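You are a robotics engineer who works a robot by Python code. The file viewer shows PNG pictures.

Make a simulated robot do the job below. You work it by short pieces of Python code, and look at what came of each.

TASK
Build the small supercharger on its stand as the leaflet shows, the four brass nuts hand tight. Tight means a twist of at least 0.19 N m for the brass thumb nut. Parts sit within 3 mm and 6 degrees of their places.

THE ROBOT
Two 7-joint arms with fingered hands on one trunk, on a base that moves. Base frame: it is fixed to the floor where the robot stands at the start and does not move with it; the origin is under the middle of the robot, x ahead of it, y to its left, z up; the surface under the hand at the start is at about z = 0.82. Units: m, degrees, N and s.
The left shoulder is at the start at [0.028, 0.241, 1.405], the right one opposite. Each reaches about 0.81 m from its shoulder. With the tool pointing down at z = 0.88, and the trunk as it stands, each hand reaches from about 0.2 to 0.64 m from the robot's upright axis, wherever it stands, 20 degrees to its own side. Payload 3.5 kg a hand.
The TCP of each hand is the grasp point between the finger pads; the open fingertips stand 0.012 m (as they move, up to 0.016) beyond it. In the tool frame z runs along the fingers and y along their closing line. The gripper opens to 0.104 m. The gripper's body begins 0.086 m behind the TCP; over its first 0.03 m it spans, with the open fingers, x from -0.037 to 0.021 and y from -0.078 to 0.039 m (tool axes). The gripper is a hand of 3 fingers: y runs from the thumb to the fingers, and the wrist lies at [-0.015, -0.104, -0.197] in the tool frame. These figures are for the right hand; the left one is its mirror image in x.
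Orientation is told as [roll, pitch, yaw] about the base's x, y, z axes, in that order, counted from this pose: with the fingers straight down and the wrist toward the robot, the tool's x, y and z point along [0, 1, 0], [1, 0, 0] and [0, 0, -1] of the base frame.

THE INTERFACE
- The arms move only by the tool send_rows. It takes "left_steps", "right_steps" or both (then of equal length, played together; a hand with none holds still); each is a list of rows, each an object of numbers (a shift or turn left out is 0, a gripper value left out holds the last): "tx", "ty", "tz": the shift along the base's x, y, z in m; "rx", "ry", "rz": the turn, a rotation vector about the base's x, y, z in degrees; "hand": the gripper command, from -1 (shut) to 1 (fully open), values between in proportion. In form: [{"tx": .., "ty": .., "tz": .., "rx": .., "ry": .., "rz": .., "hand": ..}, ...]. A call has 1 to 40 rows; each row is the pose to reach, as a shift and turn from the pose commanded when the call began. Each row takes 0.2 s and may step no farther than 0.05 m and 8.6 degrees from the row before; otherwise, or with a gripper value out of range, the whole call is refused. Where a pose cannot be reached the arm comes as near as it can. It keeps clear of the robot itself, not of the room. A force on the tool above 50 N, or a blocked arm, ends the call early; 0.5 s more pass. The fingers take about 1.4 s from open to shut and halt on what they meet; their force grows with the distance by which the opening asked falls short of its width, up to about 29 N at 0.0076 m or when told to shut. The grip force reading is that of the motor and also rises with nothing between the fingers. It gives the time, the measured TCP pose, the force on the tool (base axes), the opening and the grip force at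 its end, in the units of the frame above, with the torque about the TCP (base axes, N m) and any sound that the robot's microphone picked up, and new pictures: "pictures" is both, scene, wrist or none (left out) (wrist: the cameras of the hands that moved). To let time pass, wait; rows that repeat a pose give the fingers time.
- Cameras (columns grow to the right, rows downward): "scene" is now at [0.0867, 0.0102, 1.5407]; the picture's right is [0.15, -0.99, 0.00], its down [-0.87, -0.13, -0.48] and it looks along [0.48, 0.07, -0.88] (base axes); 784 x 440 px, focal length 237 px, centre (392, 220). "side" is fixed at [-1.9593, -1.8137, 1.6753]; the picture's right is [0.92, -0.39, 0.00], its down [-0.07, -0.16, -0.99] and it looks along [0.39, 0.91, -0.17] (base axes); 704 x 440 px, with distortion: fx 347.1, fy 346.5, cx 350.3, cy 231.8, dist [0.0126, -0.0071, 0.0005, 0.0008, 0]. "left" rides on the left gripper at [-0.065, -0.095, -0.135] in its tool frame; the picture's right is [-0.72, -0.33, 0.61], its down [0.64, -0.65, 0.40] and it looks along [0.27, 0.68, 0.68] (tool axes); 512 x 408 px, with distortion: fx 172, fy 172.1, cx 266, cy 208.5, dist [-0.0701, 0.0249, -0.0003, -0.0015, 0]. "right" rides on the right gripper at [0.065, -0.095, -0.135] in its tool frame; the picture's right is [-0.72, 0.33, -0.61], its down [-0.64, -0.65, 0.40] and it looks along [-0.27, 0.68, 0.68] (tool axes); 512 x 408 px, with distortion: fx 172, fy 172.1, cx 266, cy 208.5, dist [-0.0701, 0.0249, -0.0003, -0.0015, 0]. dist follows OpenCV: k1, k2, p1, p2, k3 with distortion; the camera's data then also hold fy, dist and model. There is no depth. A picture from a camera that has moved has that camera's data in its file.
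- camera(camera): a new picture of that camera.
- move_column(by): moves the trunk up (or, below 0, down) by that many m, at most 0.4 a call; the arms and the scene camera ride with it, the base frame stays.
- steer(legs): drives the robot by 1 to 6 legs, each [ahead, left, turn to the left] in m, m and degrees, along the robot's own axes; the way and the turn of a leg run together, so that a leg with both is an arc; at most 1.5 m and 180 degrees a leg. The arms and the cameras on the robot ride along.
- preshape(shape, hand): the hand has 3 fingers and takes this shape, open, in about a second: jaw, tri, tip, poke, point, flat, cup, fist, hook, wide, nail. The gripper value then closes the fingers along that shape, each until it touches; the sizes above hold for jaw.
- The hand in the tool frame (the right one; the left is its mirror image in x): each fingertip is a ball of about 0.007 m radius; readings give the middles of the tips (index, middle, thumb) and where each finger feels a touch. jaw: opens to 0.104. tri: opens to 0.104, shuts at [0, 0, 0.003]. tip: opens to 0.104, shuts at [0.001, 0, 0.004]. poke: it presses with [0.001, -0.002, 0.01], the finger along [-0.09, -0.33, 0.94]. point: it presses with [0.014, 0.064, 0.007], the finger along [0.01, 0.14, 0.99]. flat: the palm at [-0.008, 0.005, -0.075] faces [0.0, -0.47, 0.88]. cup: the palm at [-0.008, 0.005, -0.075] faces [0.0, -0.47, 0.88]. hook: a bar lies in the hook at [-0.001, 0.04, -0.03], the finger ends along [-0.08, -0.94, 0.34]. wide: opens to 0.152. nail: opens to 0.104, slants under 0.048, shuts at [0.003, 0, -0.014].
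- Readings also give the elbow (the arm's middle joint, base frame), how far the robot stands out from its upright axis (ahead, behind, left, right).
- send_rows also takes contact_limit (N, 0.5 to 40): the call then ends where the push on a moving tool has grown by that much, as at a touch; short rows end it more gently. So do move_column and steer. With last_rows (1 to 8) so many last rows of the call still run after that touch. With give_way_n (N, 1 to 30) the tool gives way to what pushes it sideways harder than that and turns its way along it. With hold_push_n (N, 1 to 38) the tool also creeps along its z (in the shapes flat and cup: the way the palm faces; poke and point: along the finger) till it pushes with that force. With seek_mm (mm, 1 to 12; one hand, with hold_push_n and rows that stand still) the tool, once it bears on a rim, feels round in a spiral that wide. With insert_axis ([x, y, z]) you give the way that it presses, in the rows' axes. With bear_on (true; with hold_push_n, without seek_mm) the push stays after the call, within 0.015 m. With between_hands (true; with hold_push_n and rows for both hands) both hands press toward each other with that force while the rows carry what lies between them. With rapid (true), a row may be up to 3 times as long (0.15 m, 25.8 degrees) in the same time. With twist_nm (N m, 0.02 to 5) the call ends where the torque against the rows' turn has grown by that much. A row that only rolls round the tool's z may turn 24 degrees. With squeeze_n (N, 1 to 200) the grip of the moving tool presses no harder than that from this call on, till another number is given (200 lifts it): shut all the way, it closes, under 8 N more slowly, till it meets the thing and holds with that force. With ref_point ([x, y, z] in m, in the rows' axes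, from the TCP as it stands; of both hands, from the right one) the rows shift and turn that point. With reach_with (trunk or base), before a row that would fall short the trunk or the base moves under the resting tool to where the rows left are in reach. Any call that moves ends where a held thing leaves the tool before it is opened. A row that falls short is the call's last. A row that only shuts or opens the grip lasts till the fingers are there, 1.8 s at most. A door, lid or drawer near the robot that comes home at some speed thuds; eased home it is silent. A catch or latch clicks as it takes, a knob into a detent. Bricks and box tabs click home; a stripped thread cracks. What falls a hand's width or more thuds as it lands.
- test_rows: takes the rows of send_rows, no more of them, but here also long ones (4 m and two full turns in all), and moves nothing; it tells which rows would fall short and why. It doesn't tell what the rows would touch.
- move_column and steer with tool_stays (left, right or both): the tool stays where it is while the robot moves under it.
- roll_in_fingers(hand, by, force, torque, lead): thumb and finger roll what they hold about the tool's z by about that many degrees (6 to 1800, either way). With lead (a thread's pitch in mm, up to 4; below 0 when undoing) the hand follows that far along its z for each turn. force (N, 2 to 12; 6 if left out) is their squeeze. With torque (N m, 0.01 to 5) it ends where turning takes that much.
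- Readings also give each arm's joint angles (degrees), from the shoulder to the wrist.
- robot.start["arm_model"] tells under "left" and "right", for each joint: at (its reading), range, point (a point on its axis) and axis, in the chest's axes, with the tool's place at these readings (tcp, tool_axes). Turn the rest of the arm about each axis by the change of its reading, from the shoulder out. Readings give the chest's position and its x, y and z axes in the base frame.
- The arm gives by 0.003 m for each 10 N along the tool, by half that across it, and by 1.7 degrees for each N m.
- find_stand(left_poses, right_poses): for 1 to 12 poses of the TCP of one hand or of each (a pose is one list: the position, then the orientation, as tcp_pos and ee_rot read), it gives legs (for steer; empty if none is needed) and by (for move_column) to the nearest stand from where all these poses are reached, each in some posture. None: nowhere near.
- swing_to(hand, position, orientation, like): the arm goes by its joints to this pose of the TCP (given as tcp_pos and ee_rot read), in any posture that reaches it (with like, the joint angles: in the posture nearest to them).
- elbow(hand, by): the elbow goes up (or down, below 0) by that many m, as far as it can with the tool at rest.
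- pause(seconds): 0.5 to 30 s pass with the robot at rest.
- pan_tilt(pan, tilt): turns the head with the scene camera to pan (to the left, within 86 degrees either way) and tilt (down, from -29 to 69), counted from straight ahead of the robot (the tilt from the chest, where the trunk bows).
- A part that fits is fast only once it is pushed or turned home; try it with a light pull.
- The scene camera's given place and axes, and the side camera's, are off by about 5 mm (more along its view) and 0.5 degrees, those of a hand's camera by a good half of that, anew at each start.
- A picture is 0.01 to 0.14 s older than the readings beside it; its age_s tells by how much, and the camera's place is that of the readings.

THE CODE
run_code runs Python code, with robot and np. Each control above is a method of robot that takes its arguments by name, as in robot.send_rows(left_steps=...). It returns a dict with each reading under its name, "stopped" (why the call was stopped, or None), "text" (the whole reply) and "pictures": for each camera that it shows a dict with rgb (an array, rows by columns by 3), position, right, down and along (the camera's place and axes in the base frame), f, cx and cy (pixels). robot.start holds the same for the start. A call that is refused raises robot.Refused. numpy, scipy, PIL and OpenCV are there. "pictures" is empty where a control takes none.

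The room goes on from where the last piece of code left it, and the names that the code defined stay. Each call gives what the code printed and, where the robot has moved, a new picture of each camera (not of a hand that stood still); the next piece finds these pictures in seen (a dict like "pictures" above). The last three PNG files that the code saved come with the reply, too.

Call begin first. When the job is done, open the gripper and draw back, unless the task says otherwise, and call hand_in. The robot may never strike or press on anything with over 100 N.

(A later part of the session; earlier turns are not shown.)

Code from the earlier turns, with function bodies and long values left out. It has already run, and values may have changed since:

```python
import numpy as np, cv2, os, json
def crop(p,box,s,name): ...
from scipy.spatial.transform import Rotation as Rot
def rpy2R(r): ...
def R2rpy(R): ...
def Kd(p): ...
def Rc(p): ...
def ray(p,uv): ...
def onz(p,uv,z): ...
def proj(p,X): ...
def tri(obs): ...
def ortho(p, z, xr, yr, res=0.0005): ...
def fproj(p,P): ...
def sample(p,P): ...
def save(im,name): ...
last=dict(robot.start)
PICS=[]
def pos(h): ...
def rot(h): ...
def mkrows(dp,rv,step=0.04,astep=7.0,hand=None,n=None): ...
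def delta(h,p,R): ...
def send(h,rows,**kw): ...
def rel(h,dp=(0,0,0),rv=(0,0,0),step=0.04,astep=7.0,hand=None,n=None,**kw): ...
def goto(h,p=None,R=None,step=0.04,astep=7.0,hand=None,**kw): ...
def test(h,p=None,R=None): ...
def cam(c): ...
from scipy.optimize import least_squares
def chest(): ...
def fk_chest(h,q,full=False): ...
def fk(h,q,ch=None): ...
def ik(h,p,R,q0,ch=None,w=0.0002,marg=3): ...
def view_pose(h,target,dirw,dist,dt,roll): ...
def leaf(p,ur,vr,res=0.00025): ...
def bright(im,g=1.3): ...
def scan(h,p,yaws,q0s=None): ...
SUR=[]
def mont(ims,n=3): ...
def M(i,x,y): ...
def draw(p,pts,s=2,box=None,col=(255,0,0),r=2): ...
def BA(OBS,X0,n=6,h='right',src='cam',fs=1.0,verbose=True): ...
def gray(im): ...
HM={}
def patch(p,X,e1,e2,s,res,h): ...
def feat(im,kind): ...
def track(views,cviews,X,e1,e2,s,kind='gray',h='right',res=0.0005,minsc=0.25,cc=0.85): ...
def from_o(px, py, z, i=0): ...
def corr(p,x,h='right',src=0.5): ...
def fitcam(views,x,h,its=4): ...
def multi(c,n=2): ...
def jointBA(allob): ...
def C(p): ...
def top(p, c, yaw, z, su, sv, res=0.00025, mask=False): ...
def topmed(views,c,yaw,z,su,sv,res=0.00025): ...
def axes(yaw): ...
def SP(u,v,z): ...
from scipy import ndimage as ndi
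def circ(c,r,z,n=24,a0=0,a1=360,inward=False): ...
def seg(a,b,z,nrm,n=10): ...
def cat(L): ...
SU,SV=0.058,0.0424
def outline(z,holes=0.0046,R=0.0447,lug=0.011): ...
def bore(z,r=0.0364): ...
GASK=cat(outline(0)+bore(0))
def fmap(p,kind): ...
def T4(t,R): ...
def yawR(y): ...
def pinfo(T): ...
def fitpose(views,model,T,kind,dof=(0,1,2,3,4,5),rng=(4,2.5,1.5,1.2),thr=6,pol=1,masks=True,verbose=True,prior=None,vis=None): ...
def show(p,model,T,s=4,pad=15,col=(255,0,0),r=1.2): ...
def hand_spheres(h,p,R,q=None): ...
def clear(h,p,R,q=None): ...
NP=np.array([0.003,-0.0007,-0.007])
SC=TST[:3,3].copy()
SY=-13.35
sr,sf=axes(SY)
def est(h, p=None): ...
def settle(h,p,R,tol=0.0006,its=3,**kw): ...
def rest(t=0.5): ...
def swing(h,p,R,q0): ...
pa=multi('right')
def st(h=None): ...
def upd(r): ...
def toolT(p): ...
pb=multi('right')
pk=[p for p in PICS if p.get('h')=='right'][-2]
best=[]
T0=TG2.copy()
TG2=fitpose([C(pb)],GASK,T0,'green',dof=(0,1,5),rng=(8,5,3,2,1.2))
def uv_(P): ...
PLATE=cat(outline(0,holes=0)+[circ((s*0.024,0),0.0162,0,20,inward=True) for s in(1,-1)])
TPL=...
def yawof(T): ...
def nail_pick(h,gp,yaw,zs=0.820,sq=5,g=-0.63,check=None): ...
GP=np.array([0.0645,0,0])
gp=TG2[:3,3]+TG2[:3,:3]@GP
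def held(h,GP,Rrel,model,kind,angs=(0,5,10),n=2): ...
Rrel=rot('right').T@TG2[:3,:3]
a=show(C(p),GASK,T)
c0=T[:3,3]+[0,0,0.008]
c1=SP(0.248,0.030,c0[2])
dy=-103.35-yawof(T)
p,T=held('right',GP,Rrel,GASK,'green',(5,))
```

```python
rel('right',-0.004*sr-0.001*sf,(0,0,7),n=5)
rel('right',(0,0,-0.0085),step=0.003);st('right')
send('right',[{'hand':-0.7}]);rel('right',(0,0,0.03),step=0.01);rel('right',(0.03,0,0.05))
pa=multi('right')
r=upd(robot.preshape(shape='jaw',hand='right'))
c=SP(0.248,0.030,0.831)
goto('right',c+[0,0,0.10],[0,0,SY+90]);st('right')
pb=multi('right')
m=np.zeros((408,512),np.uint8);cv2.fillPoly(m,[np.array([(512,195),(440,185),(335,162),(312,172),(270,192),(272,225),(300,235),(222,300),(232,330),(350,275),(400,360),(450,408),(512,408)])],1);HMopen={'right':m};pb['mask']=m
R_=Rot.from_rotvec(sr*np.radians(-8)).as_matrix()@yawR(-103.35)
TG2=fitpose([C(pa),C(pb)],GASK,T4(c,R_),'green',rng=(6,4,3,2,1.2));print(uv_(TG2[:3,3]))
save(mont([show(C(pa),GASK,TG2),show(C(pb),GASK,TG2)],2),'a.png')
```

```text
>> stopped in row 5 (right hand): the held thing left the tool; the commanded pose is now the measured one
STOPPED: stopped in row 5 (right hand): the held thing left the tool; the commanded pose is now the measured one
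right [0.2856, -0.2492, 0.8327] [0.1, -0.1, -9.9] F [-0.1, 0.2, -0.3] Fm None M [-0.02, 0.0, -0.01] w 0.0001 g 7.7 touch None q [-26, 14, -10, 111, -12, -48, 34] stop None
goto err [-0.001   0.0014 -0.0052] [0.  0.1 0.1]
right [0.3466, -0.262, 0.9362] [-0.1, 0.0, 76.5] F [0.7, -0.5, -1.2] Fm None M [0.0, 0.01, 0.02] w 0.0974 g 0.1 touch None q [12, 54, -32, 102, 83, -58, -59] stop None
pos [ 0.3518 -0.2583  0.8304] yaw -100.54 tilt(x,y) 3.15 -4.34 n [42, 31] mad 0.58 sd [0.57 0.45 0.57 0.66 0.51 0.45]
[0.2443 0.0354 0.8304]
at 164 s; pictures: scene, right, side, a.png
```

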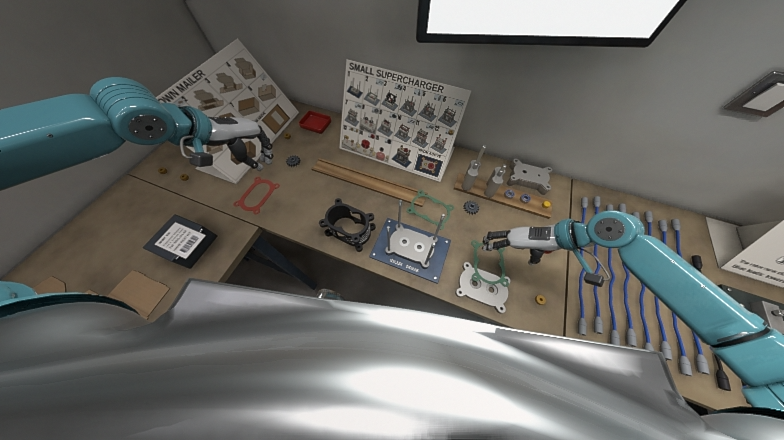

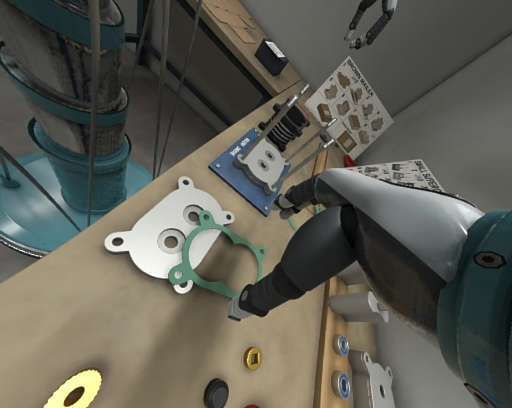

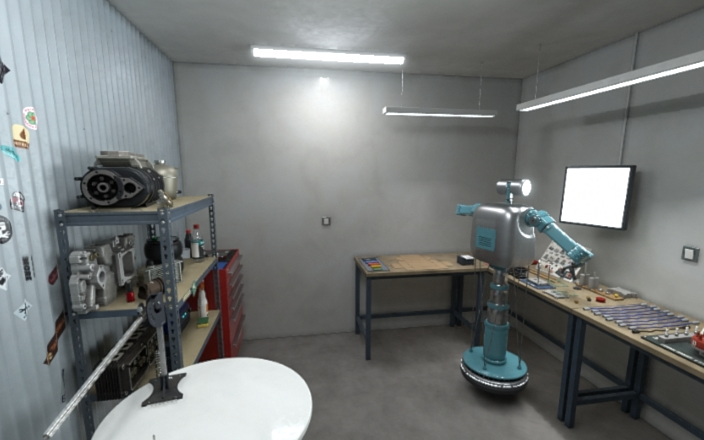

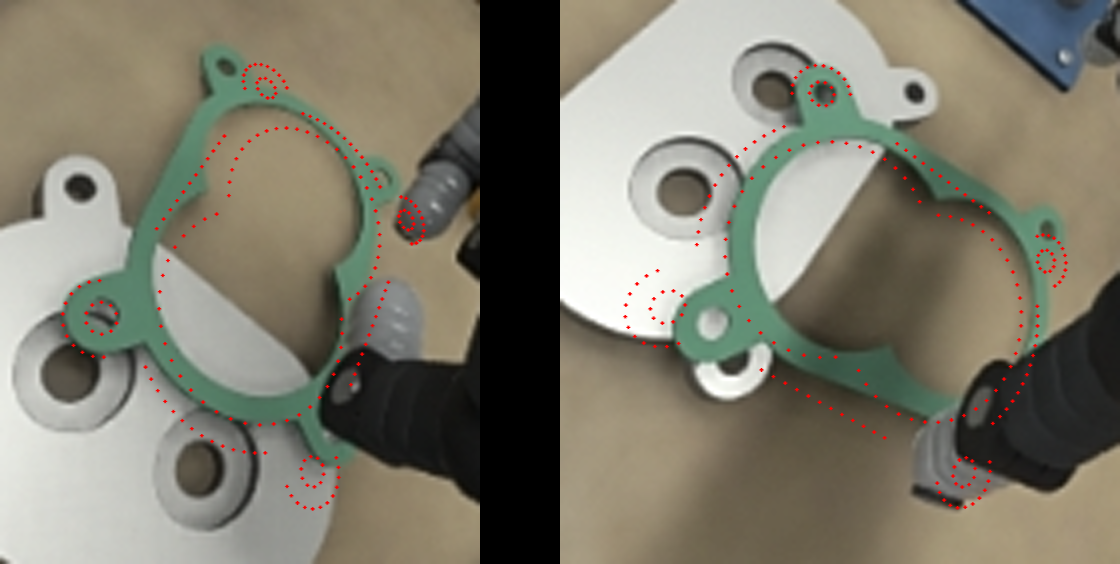

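```python
def score(views,model,T,kind,d=0.0015,Fs=None):
    P=model[0]@T[:3,:3].T+T[:3,3];N=model[1]@T[:3,:3].T;s=0
    for p,F in zip(views,Fs):
        a=fproj(p,P-N*d);b=fproj(p,P+N*d)
        s+=np.clip(ndi.map_coordinates(F,[a[:,1],a[:,0]],order=1)-ndi.map_coordinates(F,[b[:,1],b[:,0]],order=1),-40,40).mean()
    return s
def search(views,model,T,kind,dx=0.012,dyaw=15,sx=0.002,sy=3):
    Fs=[fmap(p,kind) for p in views];best=(-1e9,None)
    for a in np.arange(-dyaw,dyaw+.01,sy):
        R=Rot.from_euler('z',a,degrees=True).as_matrix()@T[:3,:3]
        for x in np.arange(-dx,dx+1e-6,sx):
            for y in np.arange(-dx,dx+1e-6,sx):
                U=T4(T[:3,3]+[x,y,0],R);s=score(views,model,U,kind,Fs=Fs)
                if s>best[0]:best=(s,U)
    return best[1]
V=[C(pa),C(pb)]
T=search(V,GASK,T4(c+0.008*sf,R_),'green')
TG2=fitpose(V,GASK,T,'green');print(uv_(TG2[:3,3]))
for a in(-0.02,-0.01,0,0.01):print(a,[uv_(TG2[:3,3]+TG2[:3,:3]@[a,b,0]) for b in(-0.052,0.052)])
save(mont([show(C(pa),GASK,TG2),show(C(pb),GASK,TG2)],2),'a.png')
```

```text
pos [ 0.3591 -0.2501  0.8289] yaw -91.75 tilt(x,y) 6.28 -1.27 n [160, 134] mad 0.47 sd [0.18 0.15 0.33 0.35 0.21 0.17]
[0.2347 0.0407 0.8289]
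-0.02 [array([0.1797, 0.0497, 0.8277]), array([0.2816, 0.0706, 0.8257])]
-0.01 [array([0.1818, 0.04  , 0.8288]), array([0.2836, 0.0609, 0.8268])]
0 [array([0.1838, 0.0302, 0.8299]), array([0.2856, 0.0511, 0.8279])]
0.01 [array([0.1858, 0.0205, 0.831 ]), array([0.2877, 0.0414, 0.829 ])]
at 164 s; pictures: a.png
```

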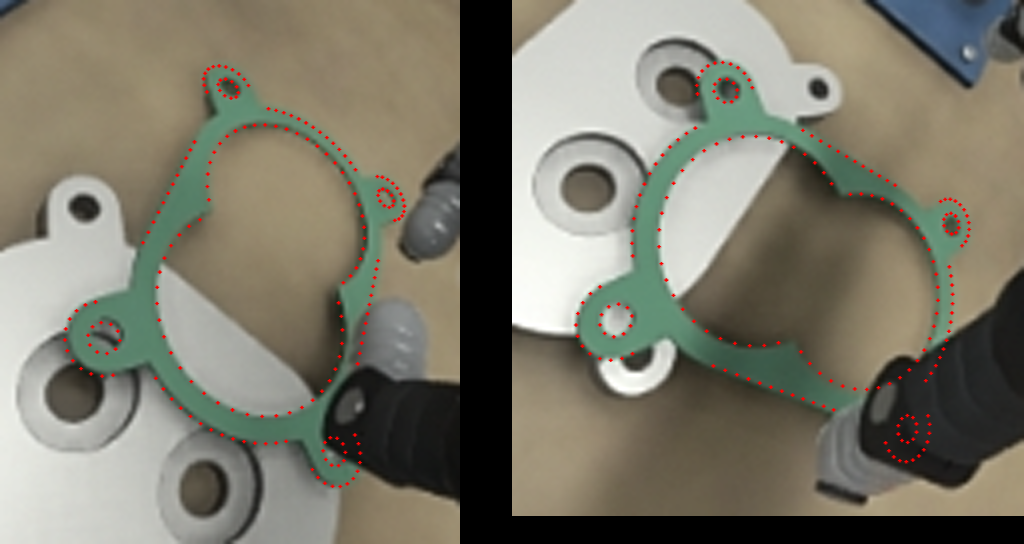

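```python
Rg=np.c_[TG2[:3,0],TG2[:3,1],-TG2[:3,2]];Rg[:,1]=np.cross(Rg[:,2],Rg[:,0]);print(R2rpy(Rg),Rg[:,1])
gp=TG2[:3,3]-0.002*TG2[:3,0]
send('right',[{'hand':1}]*2);print(last['right_fingertips'],last['right_width'])
print(test('right',gp,Rg))
goto('right',gp-Rg[:,2]*0.04,Rg,step=0.02)
settle('right',gp-Rg[:,2]*0.02,Rg,tol=0.001)
e=settle('right',gp-Rg[:,2]*0.008,Rg);print(e)
rel('right',Rg[:,2]*0.006,n=6,contact_limit=2);st('right')
print(Rg.T@(est('right')[0]-gp))
pa=multi('right');pa['mask']=HMopen['right'];T=fitpose([C(pa)],GASK,TG2,'green',dof=(0,1,5))
save(show(C(pa),GASK,T,pad=40),'a.png')
```

```text
[ 6.3286 -1.0894 88.2547] [0.0305 0.9994 0.019 ]
[[0.0066, 0.058, 0.0032], [-0.0113, 0.0592, 0.004], [-0.0003, -0.0594, 0.0008]] 0.0974
every row is in reach
right fingertips at the last pose, as now bent (base frame): [[0.358, -0.19, 0.827], [0.374, -0.189, 0.824], [0.36, -0.307, 0.826]]
(array([ 0.0003, -0.0002, -0.0019]), array([ 0.0647, -0.2188, -0.2216]))
>> stopped in row 6 (right hand): the force on the tool changed by as much as was asked; the commanded pose now lies on the row's line, as far along as the tool got
STOPPED: stopped in row 6 (right hand): the force on the tool changed by as much as was asked; the commanded pose now lies on the row's line, as far along as the tool got
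right [0.361, -0.2498, 0.8316] [6.4, -1.3, 88.4] F [0.0, -0.3, 0.0] Fm None M [0.01, 0.0, -0.03] w 0.0974 g 0.1 touch None q [24, 36, -40, 65, 86, -68, -88] stop stopped in row 6 (right hand): the force on the tool changed by as much as was asked; the commanded pose now lies on the row's line, as far along as the tool got
[ 0.0004  0.0015 -0.0025]
pos [ 0.3589 -0.2489  0.8289] yaw -92.49 tilt(x,y) 6.26 -1.36 n [109] mad 0.53 sd [0.13 0.15 0.14]
at 182 s; pictures: scene, right, side, a.png
```

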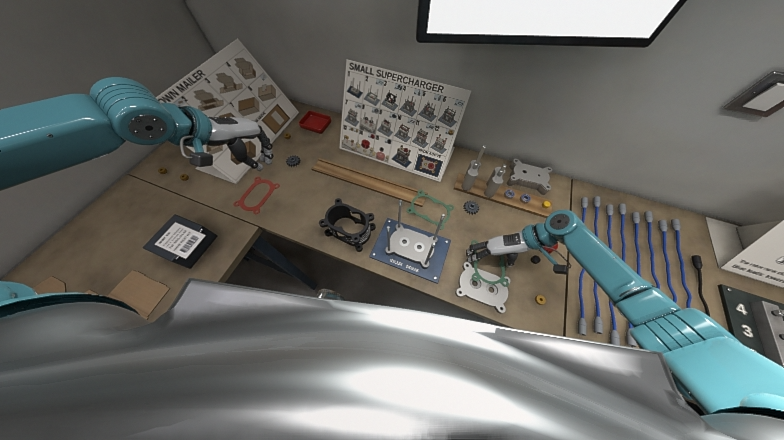

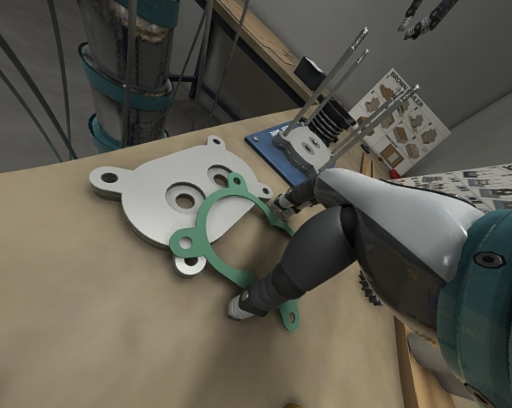

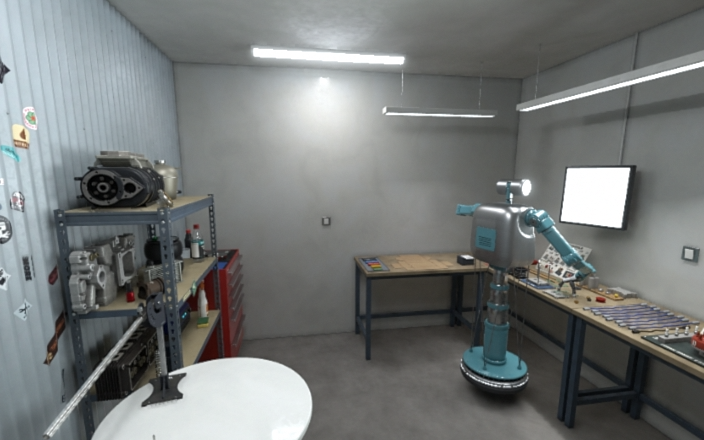

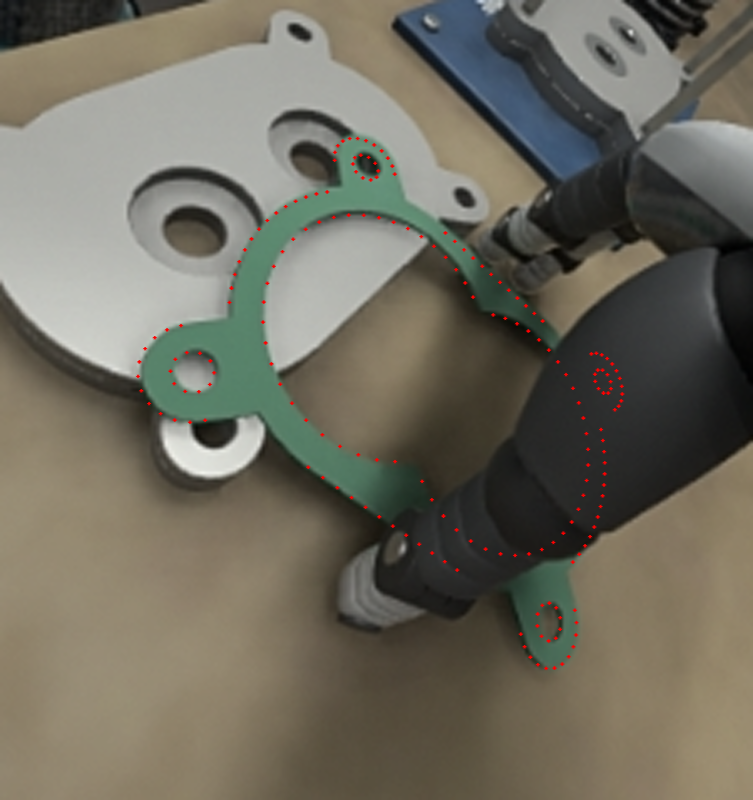

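```python
rel('right',Rg[:,2]*0.0007)
send('right',[{'hand':0.4}]*3,squeeze_n=5);st('right');print(last['right_fingertips'])
rel('right',(0,0,0.02),step=0.004);st('right');print(last['right_fingertips'])
pa=multi('right');pa['mask']=HMopen['right'];T=fitpose([C(pa)],GASK,T4(TG2[:3,3]+[0,0,0.02],TG2[:3,:3]),'green');HG=np.linalg.inv(toolT(pa))@T;print(HG)
save(show(C(pa),GASK,T,pad=20),'a.png')
```

```text
right [0.3594, -0.2494, 0.8321] [6.4, -1.3, 88.5] F [0.4, 0.4, 1.5] Fm [-0.19, -0.04, 0.72] M [0.09, -0.02, -0.01] w 0.0867 g 5.2 touch [[0.0065, 0.0467, -0.0007], [-0.0143, 0.0501, 0.0086], [0.0003, -0.0425, 0.0009]] q [23, 36, -40, 66, 86, -68, -88] stop None
[[0.0059, 0.0527, 0.0034], [-0.0102, 0.0519, 0.0039], [0.0, -0.0495, 0.0027]]
right [0.3612, -0.2483, 0.8517] [6.4, -1.0, 88.4] F [0.0, -0.2, 1.1] Fm None M [-0.01, 0.02, 0.02] w 0.0873 g 5.4 touch [[0.0054, 0.047, 0.0005], [-0.0111, 0.0467, -0.0002], [0.0007, -0.0421, 0.0006]] q [23, 38, -39, 71, 86, -70, -84] stop None
[[0.0059, 0.0527, 0.0034], [-0.0108, 0.0509, 0.0043], [0.0005, -0.0474, 0.0023]]
pos [ 0.36   -0.2461  0.8513] yaw -91.95 tilt(x,y) 0.56 -2.80 n [106] mad 0.33 sd [0.12 0.17 0.2  0.29 0.39 0.17]
[[ 0.9949  0.0034  0.1004  0.0013]
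 [ 0.0064 -0.9995 -0.0294  0.0022]
 [ 0.1003  0.0299 -0.9945  0.0008]
 [ 0.      0.      0.      1.    ]]
at 187 s; pictures: scene, right, side, a.png
```

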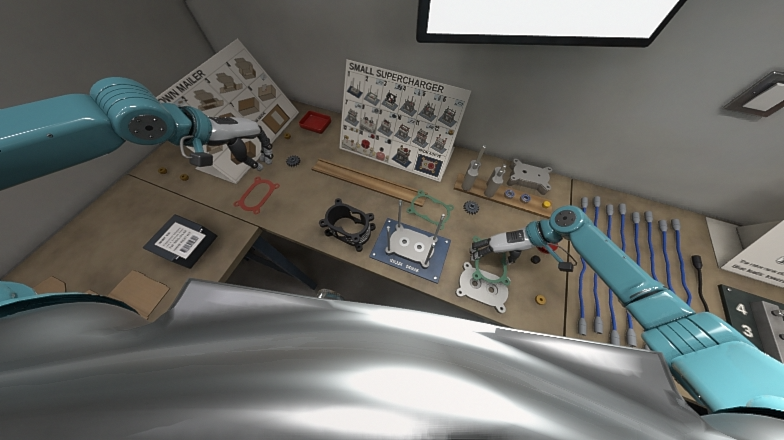

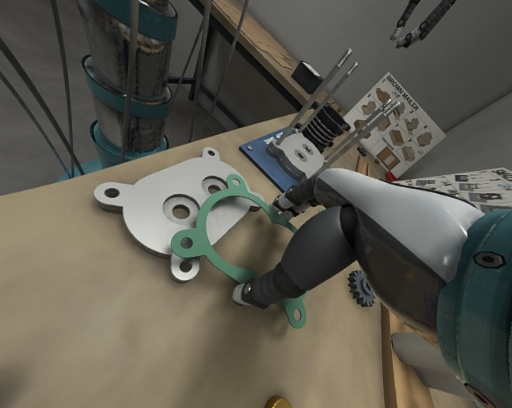

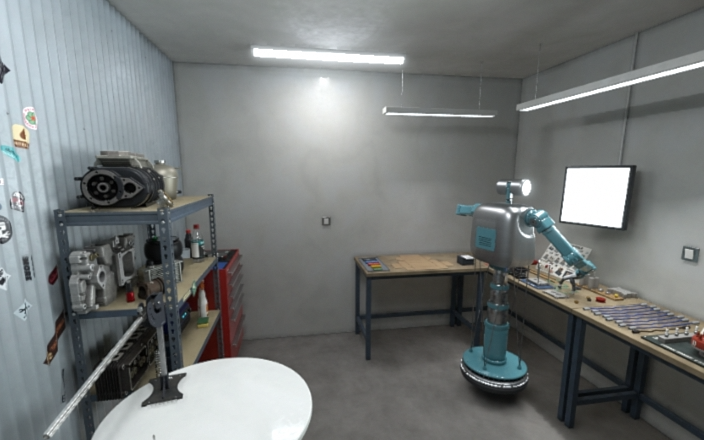

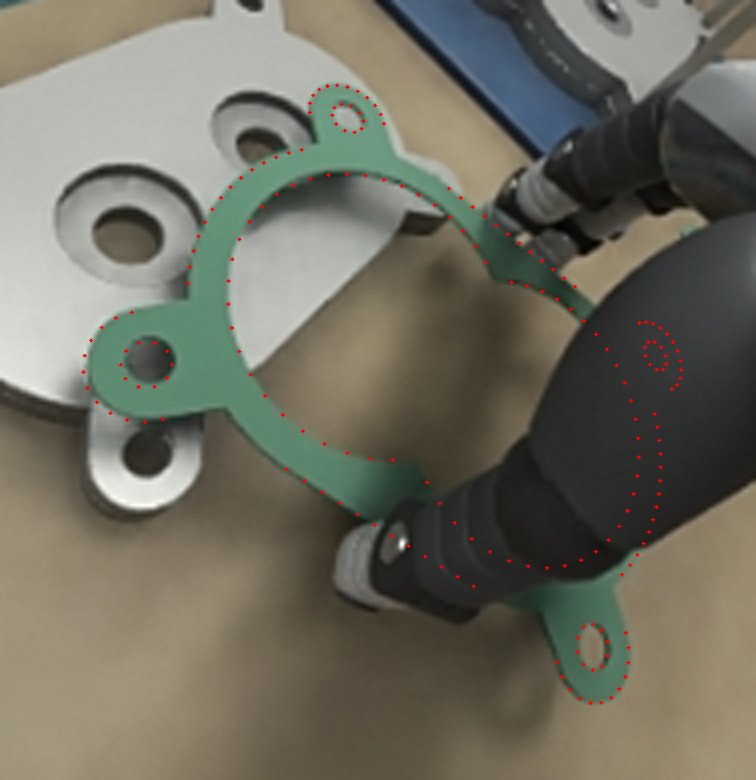

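```python
HG=HG@T4([0,0,0],Rot.from_euler('z',180,degrees=True).as_matrix())
def inhand(h,model,kind,HG,others=(),mask=None,n=2,**kw):
    p=multi(h,n)
    if mask is not None: p['mask']=mask
    V=[C(p)]+[C(multi(o,n)) for o in others]
    Tt=toolT(p);T=fitpose(V,model,Tt@HG,kind,**kw)
    H=np.linalg.inv(Tt)@T
    return H,T,V
def hinfo(H): return 'inhand t %s rot %s'%((H[:3,3]*1000).round(1),Rot.from_matrix(H[:3,:3]@np.diag([-1,1,-1])).as_rotvec(degrees=True).round(2))
print(hinfo(HG));rest(4)
HG,T,V=inhand('right',GASK,'green',HG,mask=HMopen['right']);print(hinfo(HG))
def tool_for(Tp,H): U=Tp@np.linalg.inv(H);return U[:3,3],U[:3,:3]
def gopart(h,Tp,H,step=0.015,astep=4,**kw):
    p,R=tool_for(Tp,H);return goto(h,p,R,step=step,astep=astep,**kw)
rel('right',(0,0,0.03),step=0.008)
gopart('right',T4(SP(0.23,0.04,0.92),yawR(SY+30)),HG);st('right')
HG,T,V=inhand('right',GASK,'green',HG,mask=HMopen['right']);print(hinfo(HG))
gopart('right',T4(SP(0.21,0.02,1.025),yawR(SY)),HG);st('right')
HG,T,V=inhand('right',GASK,'green',HG,mask=HMopen['right']);print(hinfo(HG))
```

```text
inhand t [1.3 2.2 0.8] rot [-1.7  -5.76  0.28]
pos [ 0.3601 -0.246   0.8514] yaw 88.07 tilt(x,y) 0.66 -2.76 n [108] mad 0.38 sd [0.14 0.2  0.23 0.32 0.45 0.22]
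inhand t [1.3 2.1 0.7] rot [-1.58 -5.67  0.28]
right [0.3578, -0.2489, 0.9205] [5.4, 1.4, 16.9] F [-0.8, 0.3, -0.4] Fm None M [0.02, 0.02, 0.0] w 0.0844 g 4.8 touch [[0.0059, 0.047, 0.0004], [-0.0106, 0.0474, -0.002], [-0.0005, -0.0419, 0.0008]] q [-7, 42, -19, 115, 31, -54, 16] stop None
pos [ 0.3598 -0.246   0.9202] yaw 17.10 tilt(x,y) -1.42 5.71 n [108] mad 0.32 sd [0.15 0.12 0.21 0.37 0.39 0.15]
inhand t [1.5 2.  0.2] rot [ -1.09 -11.33  -0.13]
right [0.3442, -0.2217, 1.0267] [11.5, 1.1, -13.6] F [0.3, 0.1, -0.8] Fm None M [-0.01, 0.0, -0.03] w 0.0851 g 5.3 touch [[0.0062, 0.0474, 0.0003], [-0.0102, 0.0469, -0.003], [-0.0007, -0.0422, 0.0007]] q [-8, 28, -12, 140, 10, -86, 46] stop None
pos [ 0.3463 -0.2207  1.027 ] yaw -13.78 tilt(x,y) -0.57 1.34 n [109] mad 0.27 sd [0.1  0.07 0.13 0.35 0.2  0.11]
inhand t [ 1.7  1.7 -0.5] rot [ -1.96 -12.62  -0.01]
at 198 s; pictures: scene, right, side
```

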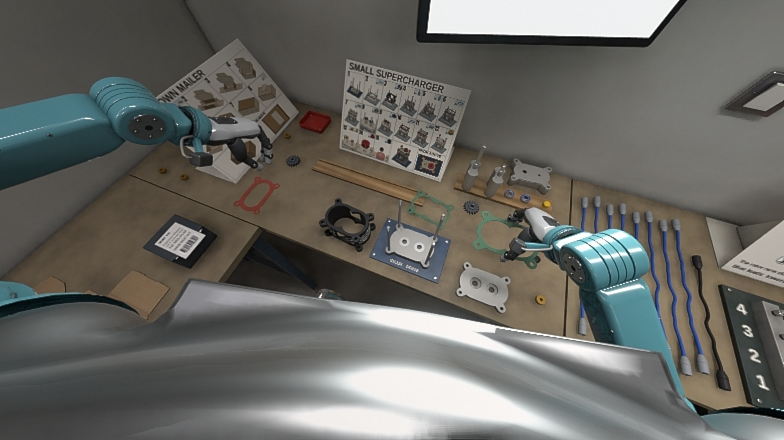

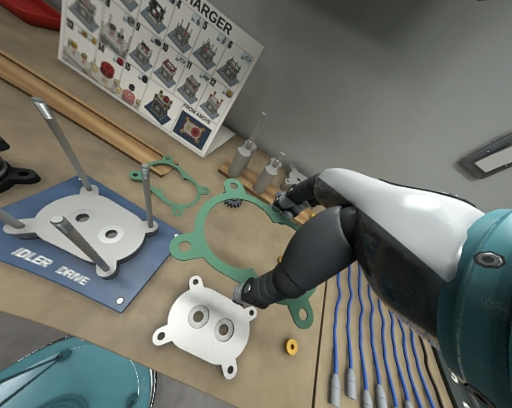

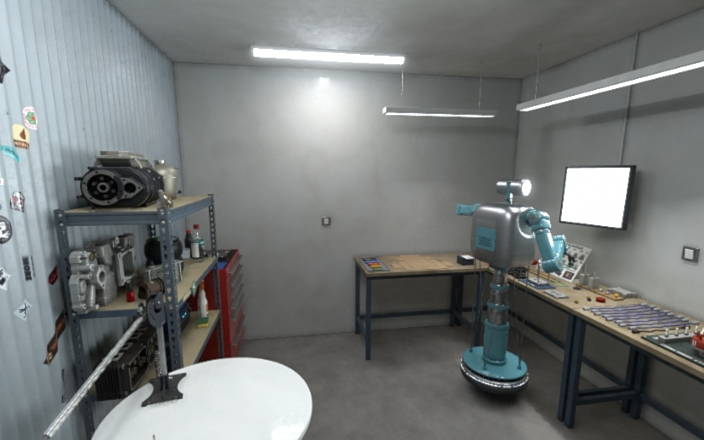

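```python
send('right',[{'hand':0.3}]*2,squeeze_n=9);st('right')
r=upd(robot.elbow(hand='right',by=0.10));st('right')
HG,T,V=inhand('right',GASK,'green',HG,mask=HMopen['right']);print(hinfo(HG))
Tp=T4(SP(0,0,1.025),yawR(SY));p,R=tool_for(Tp,HG);print(test('right',p,R))
gopart('right',Tp,HG);st('right')
goto('left',[0.45,0.20,1.03],[0,0,-60]);st('left')
HG,T,V=inhand('right',GASK,'green',HG,others=['left'],mask=HMopen['right']);print(hinfo(HG),uv_(T[:3,3]))
fitpose(V[:1],GASK,T,'green');fitpose(V[1:],GASK,T,'green')
save(mont([show(v,GASK,T,pad=30) for v in V],2),'a.png')
```

```text
right [0.3444, -0.222, 1.0263] [11.3, 1.1, -13.5] F [0.1, 0.3, -0.1] Fm [0.15, -0.04, 0.31] M [-0.01, -0.02, 0.0] w 0.0835 g 8.9 touch [[0.007, 0.0471, 0.0006], [-0.0101, 0.0484, -0.0055], [-0.0007, -0.0415, 0.001]] q [-8, 28, -12, 140, 10, -86, 46] stop None
right [0.344, -0.2211, 1.0251] [11.3, 1.1, -13.6] F [0.4, 0.8, 0.7] Fm None M [0.02, 0.01, -0.02] w 0.0807 g 9.2 touch [[0.0068, 0.048, -0.0005], [-0.0101, 0.0483, -0.0057], [0.0015, -0.0417, -0.0002]] q [12, 58, -43, 139, 15, -78, 82] stop None
pos [ 0.3471 -0.2203  1.0264] yaw -13.43 tilt(x,y) 0.55 9.21 n [90] mad 0.39 sd [0.21 0.22 0.4  0.74 0.37 0.26]
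inhand t [ 2.1  2.6 -0.3] rot [ -2.73 -20.46  -0.27]
every row is in reach
right fingertips at the last pose, as now bent (base frame): [[0.423, -0.019, 1.021], [0.415, -0.034, 1.015], [0.325, -0.003, 1.024]]
right [0.3713, -0.0139, 1.0231] [20.4, 2.6, -13.2] F [0.5, -0.3, -0.3] Fm None M [0.04, -0.03, -0.02] w 0.0815 g 9.5 touch [[0.0058, 0.0469, 0.0001], [-0.0104, 0.0463, -0.0058], [0.0009, -0.0422, -0.0004]] q [24, 18, -58, 123, 0, -92, 83] stop None
left [0.45, 0.202, 1.0291] [0.2, 0.0, -60.1] F [-0.1, 0.1, -0.1] Fm None M [0.01, 0.02, 0.03] w 0.0061 g 0.0 touch None q [54, 55, -68, 102, 80, -49, -22] stop None
pos [ 0.3743 -0.0116  1.0249] yaw -12.68 tilt(x,y) 1.12 2.51 n [108, 153] mad 0.56 sd [0.15 0.19 0.19 0.17 0.3  0.17]
inhand t [ 1.6  2.9 -0. ] rot [ -2.08 -23.25  -0.78] [-0.0008  0.0004  1.0249]
pos [ 0.3736 -0.012   1.0258] yaw -12.37 tilt(x,y) 1.14 1.31 n [110] mad 0.44 sd [0.25 0.26 0.32 0.94 0.38 0.26]
pos [ 0.3741 -0.0097  1.0258] yaw -13.30 tilt(x,y) 1.39 2.11 n [158] mad 0.36 sd [0.12 0.69 0.39 0.15 0.2  0.18]
at 205 s; pictures: scene, right, left, side, a.png
```

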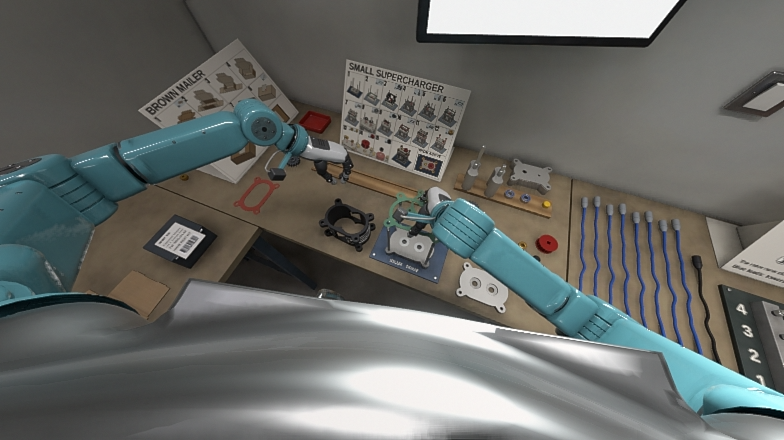

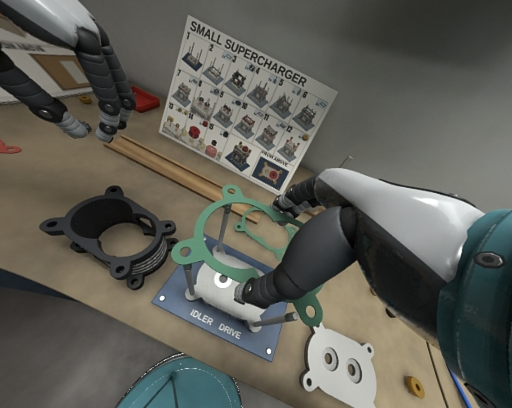

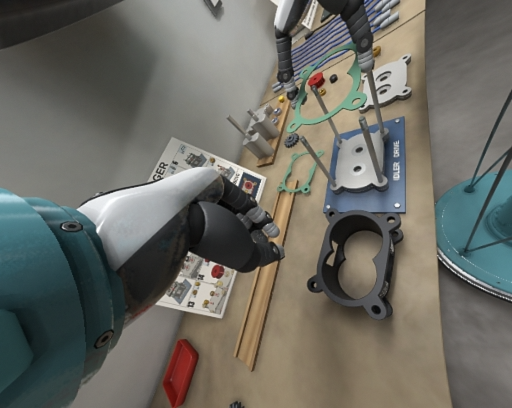

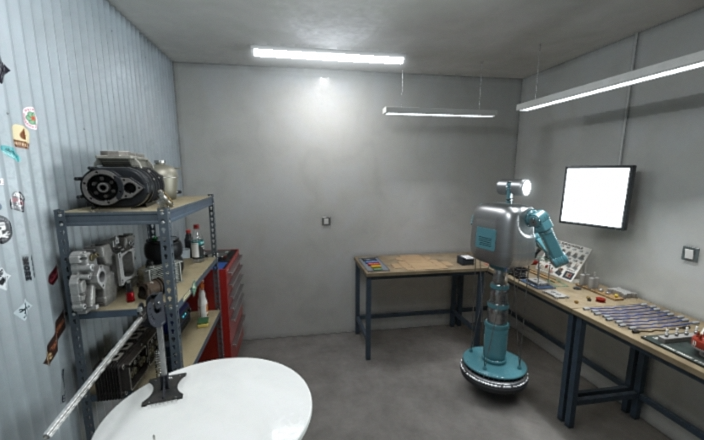

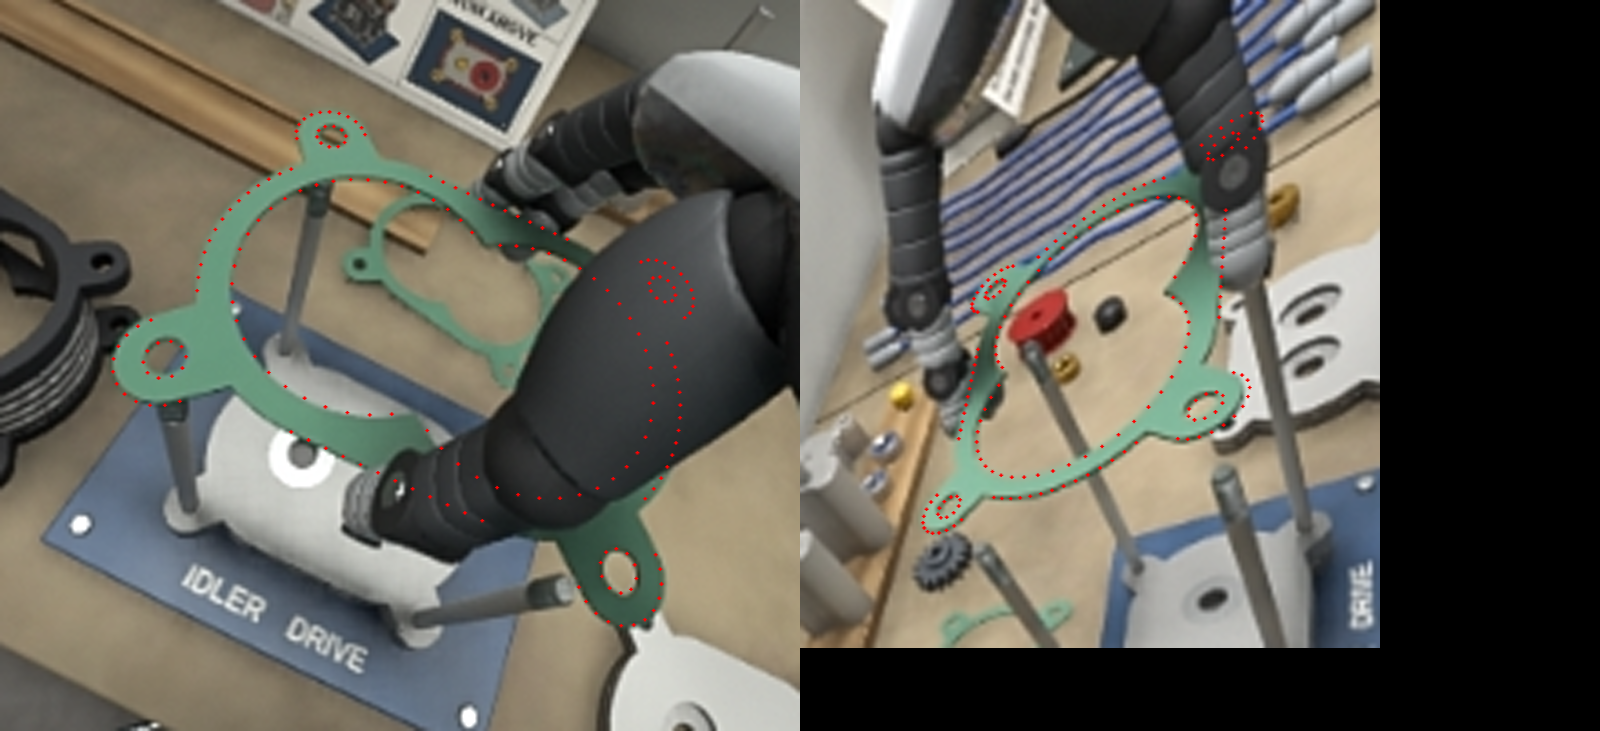

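```python
def fitpose(views,model,T,kind,dof=(0,1,2,3,4,5),rng=(4,2.5,1.5,1.2),thr=6,pol=1,masks=True,verbose=True,vis=None,thick=0,center=None):
    P0_,N0=model;T=T.copy();dof=list(dof);Fs=[fmap(p,kind) for p in views]
    for rg in rng:
        obs=[]
        for p,F in zip(views,Fs):
            P0=P0_.copy();N=N0@T[:3,:3].T;P=P0@T[:3,:3].T+T[:3,3]
            if thick:
                fc=((np.array(p['position'])-P)*N).sum(1)>0
                P0[:,2]+=np.where(fc,-thick/2,thick/2);P=P0@T[:3,:3].T+T[:3,3]
            tg=np.cross(T[:3,2],N)
            uv=fproj(p,P);dn=fproj(p,P+N*2e-4)-uv;dt=fproj(p,P+tg*2e-4)-uv
            n=np.c_[dt[:,1],-dt[:,0]];n/=np.linalg.norm(n,axis=1)[:,None]+1e-12;n*=np.sign((n*dn).sum(1))[:,None]
            H,W=F.shape;ok=(uv.min(1)>3)&(uv[:,0]<W-4)&(uv[:,1]<H-4)
            mk=p.get('mask',HM.get(p.get('h'))) if masks else None
            if mk is not None: ok&=mk[np.clip(uv[:,1],0,H-1).astype(int),np.clip(uv[:,0],0,W-1).astype(int)]==0
            if vis is not None: ok&=vis(p,P,N)
            s=np.arange(-rg-0.5,rg+0.51,0.125);Q=uv[:,None,:]+n[:,None,:]*s[None,:,None]
            v=ndi.map_coordinates(F,[Q[...,1],Q[...,0]],order=3,mode='nearest')
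            g=v[:,:-8]-v[:,8:];g=np.abs(g) if pol==0 else g*pol;sm=s[4:-4]
            j=g.argmax(1);ok&=(g.max(1)>thr)&(j>0)&(j<len(sm)-1)
            obs.append((p,P0[ok],(uv+n*sm[j][:,None])[ok],n[ok]))
        def mk_(x):
            d=np.zeros(6);d[dof]=x[:len(dof)];return T4(T[:3,3]+d[:3],Rot.from_rotvec(d[3:]).as_matrix()@T[:3,:3])
        def f(x):
            U=mk_(x);r=[((fproj(p,P@U[:3,:3].T+U[:3,3])-e)*n).sum(1)+x[len(dof)+i] for i,(p,P,e,n) in enumerate(obs) if len(P)]
            return np.concatenate(r+[x[len(dof):]*1.0])
        s=least_squares(f,np.zeros(len(dof)+len(obs)),loss='cauchy',f_scale=max(0.25,rg/5),x_scale=np.r_[np.array([1e-3]*3+[2e-2]*3)[dof],np.ones(len(obs))]);T=mk_(s.x)
    mad=1.48*np.median(abs(s.fun));sd=(np.sqrt(np.diag(np.linalg.pinv(s.jac.T@s.jac)))*mad)[:len(dof)]
    if verbose: print(pinfo(T),'uv',(uv_(T[:3,3])[:2]*1000).round(1),'n',[len(o[1]) for o in obs],'mad %.2f'%mad,'b',s.x[len(dof):].round(1),'sd',(sd*np.array([1e3]*3+[57.3]*3)[dof]).round(2))
    return T
def holes(T): return np.array([(uv_(T[:3,3]+T[:3,:3]@[a*SU,b*SV,0])-[a*SU,b*SV,0.998])*1000 for a,b in((-1,-1),(-1,1),(1,1),(1,-1))]).round(1).tolist()
def movepart(h,T,Tp,**kw):
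    rv=Rot.from_matrix(Tp[:3,:3]@T[:3,:3].T).as_rotvec(degrees=True)
    return rel(h,Tp[:3,3]-T[:3,3],rv,ref_point=[float(a) for a in T[:3,3]-pos(h)],**kw)
T=fitpose(V,GASK,T,'green',thick=0.0015);fitpose(V[:1],GASK,T,'green',thick=0.0015);fitpose(V[1:],GASK,T,'green',thick=0.0015)
Tp=T4(SP(0,0,1.005),yawR(SY))
movepart('right',T,Tp,step=0.005,astep=1)
HG,T,V=inhand('right',GASK,'green',HG,others=['left'],mask=HMopen['right'],thick=0.0015);print(hinfo(HG),holes(T))
fitpose(V[:1],GASK,T,'green',thick=0.0015);fitpose(V[1:],GASK,T,'green',thick=0.0015)
TIPS=cat([circ((a*SU,b*SV),0.003,0,8) for a in(1,-1) for b in(1,-1)])
def zoom(p,X,s=8,w=18,pts=()):
    u,v=fproj(p,np.array([X]))[0].round().astype(int);H,W=p['rgb'].shape[:2];u=np.clip(u,w,W-w);v=np.clip(v,w,H-w)
    return draw(p,pts,s,(u-w,v-w,u+w,v+w),r=1.5)
TP=np.vstack([TIPS[0]@yawR(SY).T+SP(0,0,0.998)]);HP=np.vstack([circ((a*SU,b*SV),0.0046,0,10)[0] for a in(1,-1) for b in(1,-1)])
def studzoom(V,T): return mont([zoom(v,SP(a*SU,b*SV,1.0),pts=np.vstack([TP,HP@T[:3,:3].T+T[:3,3]])) for v in V for a,b in((-1,-1),(-1,1),(1,1),(1,-1))],4)
save(studzoom(V,T),'a.png')
```

```text
pos [ 0.3744 -0.0115  1.0249] yaw -13.02 tilt(x,y) 1.44 2.37 uv [-1.   0.4] n [105, 161] mad 0.38 b [ 0.2 -0.2] sd [0.1  0.09 0.11 0.1  0.17 0.11]
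pos [ 0.374  -0.0115  1.0255] yaw -13.04 tilt(x,y) 1.46 2.31 uv [-0.8  0.1] n [111] mad 0.44 b [0.1] sd [0.22 0.25 0.34 0.82 0.34 0.24]
pos [ 0.3741 -0.0103  1.0255] yaw -13.23 tilt(x,y) 1.43 2.15 uv [-2.1 -0.1] n [160] mad 0.31 b [-0.2] sd [0.12 0.54 0.31 0.12 0.18 0.17]
pos [ 0.3719 -0.0126  1.0057] yaw -13.57 tilt(x,y) 0.02 0.07 uv [ 0.7 -1.7] n [103, 166] mad 0.37 b [ 0.1 -0.2] sd [0.1  0.09 0.1  0.09 0.18 0.11]
inhand t [ 1.9  2.5 -0.5] rot [ -1.87 -23.37  -0.08] [[0.5, -1.5, 7.7], [0.9, -1.5, 7.7], [0.9, -1.9, 7.8], [0.5, -1.9, 7.8]]
pos [ 0.3723 -0.0127  1.0061] yaw -13.17 tilt(x,y) 0.29 0.16 uv [ 0.7 -1.3] n [106] mad 0.46 b [0.1] sd [0.2  0.23 0.37 0.86 0.4  0.25]
pos [ 0.3717 -0.0103  1.0071] yaw -13.76 tilt(x,y) 0.06 -0.26 uv [-1.5 -2.4] n [165] mad 0.35 b [-0.2] sd [0.12 0.64 0.41 0.13 0.22 0.16]
at 206 s; pictures: scene, right, side, a.png
```

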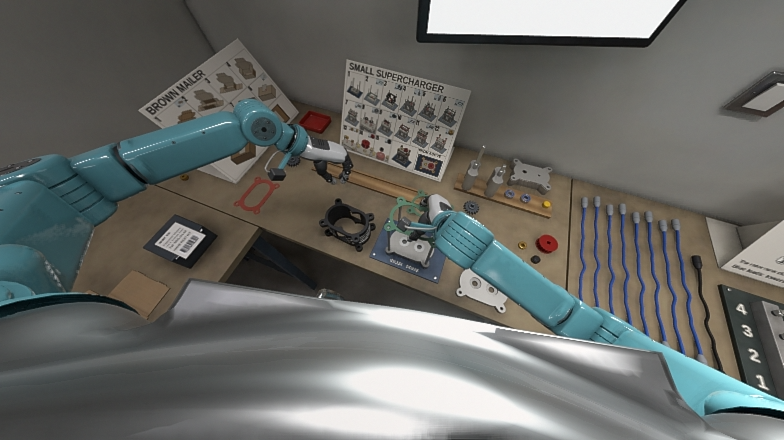

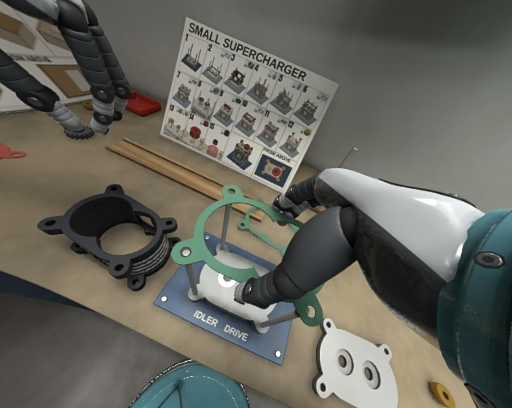

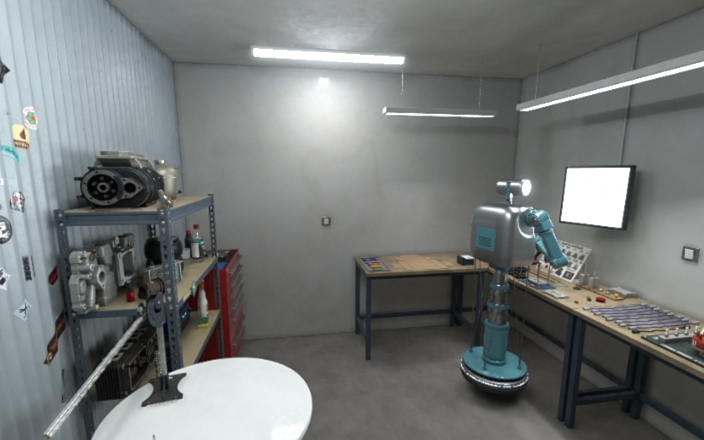

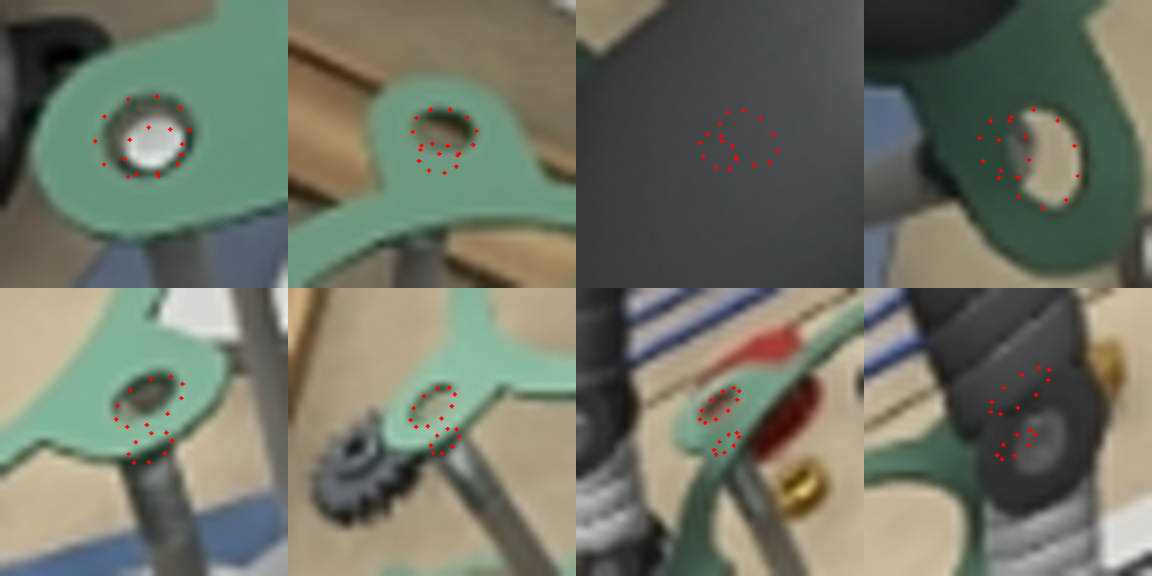

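```python
def gstep(z,h='right',o=('left',),gain=1.0,kind='green',model=None):
    global HG,T,V
    Tp=T4(SP(0,0,z),yawR(SY));Tp[:2,3]=T[:2,3]+gain*(Tp[:2,3]-T[:2,3])
    movepart(h,T,Tp,step=0.003,astep=1)
    HG,T,V=inhand(h,model or GASK,kind,HG,others=o,mask=HMopen[h],thick=0.0015);print(hinfo(HG),holes(T),last[h+'_wrist_force'])
gstep(1.002)
gstep(1.001,gain=0.7)
gstep(0.992,gain=0.6)
save(studzoom(V,T),'a.png')
```

```text
pos [ 0.3744 -0.0143  1.0014] yaw -13.42 tilt(x,y) 0.02 0.15 uv [1.7 1.1] n [111, 159] mad 0.41 b [ 0.1 -0.2] sd [0.12 0.11 0.13 0.11 0.23 0.13]
inhand t [ 1.9  2.7 -0.4] rot [ -1.9  -23.52  -0.24] [[1.6, 1.2, 3.2], [1.8, 1.2, 3.2], [1.8, 1.1, 3.5], [1.6, 1.1, 3.5]] [-0.4, 0.7, -0.4]
pos [ 0.3744 -0.013   1.0015] yaw -13.28 tilt(x,y) 0.03 0.03 uv [0.5 0.8] n [109, 161] mad 0.42 b [ 0.1 -0.3] sd [0.11 0.1  0.12 0.12 0.22 0.12]
inhand t [ 1.9  2.7 -0.5] rot [ -1.76 -23.39  -0.28] [[0.6, 0.8, 3.5], [0.5, 0.8, 3.4], [0.5, 0.9, 3.5], [0.6, 0.9, 3.5]] [0.1, 0.6, -0.3]
pos [ 0.3736 -0.0113  0.9925] yaw -13.85 tilt(x,y) 0.18 2.23 uv [-1.  -0.4] n [95, 152] mad 0.39 b [ 0.  -0.2] sd [0.12 0.1  0.12 0.13 0.21 0.13]
inhand t [ 1.9  1.7 -1.8] rot [ -2.32 -25.5    0.29] [[-1.3, 0.2, -8.0], [-0.6, 0.2, -7.4], [-0.7, -0.9, -3.0], [-1.4, -0.9, -3.5]] [-0.1, -0.2, 0.1]
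at 209 s; pictures: scene, right, side, a.png
```

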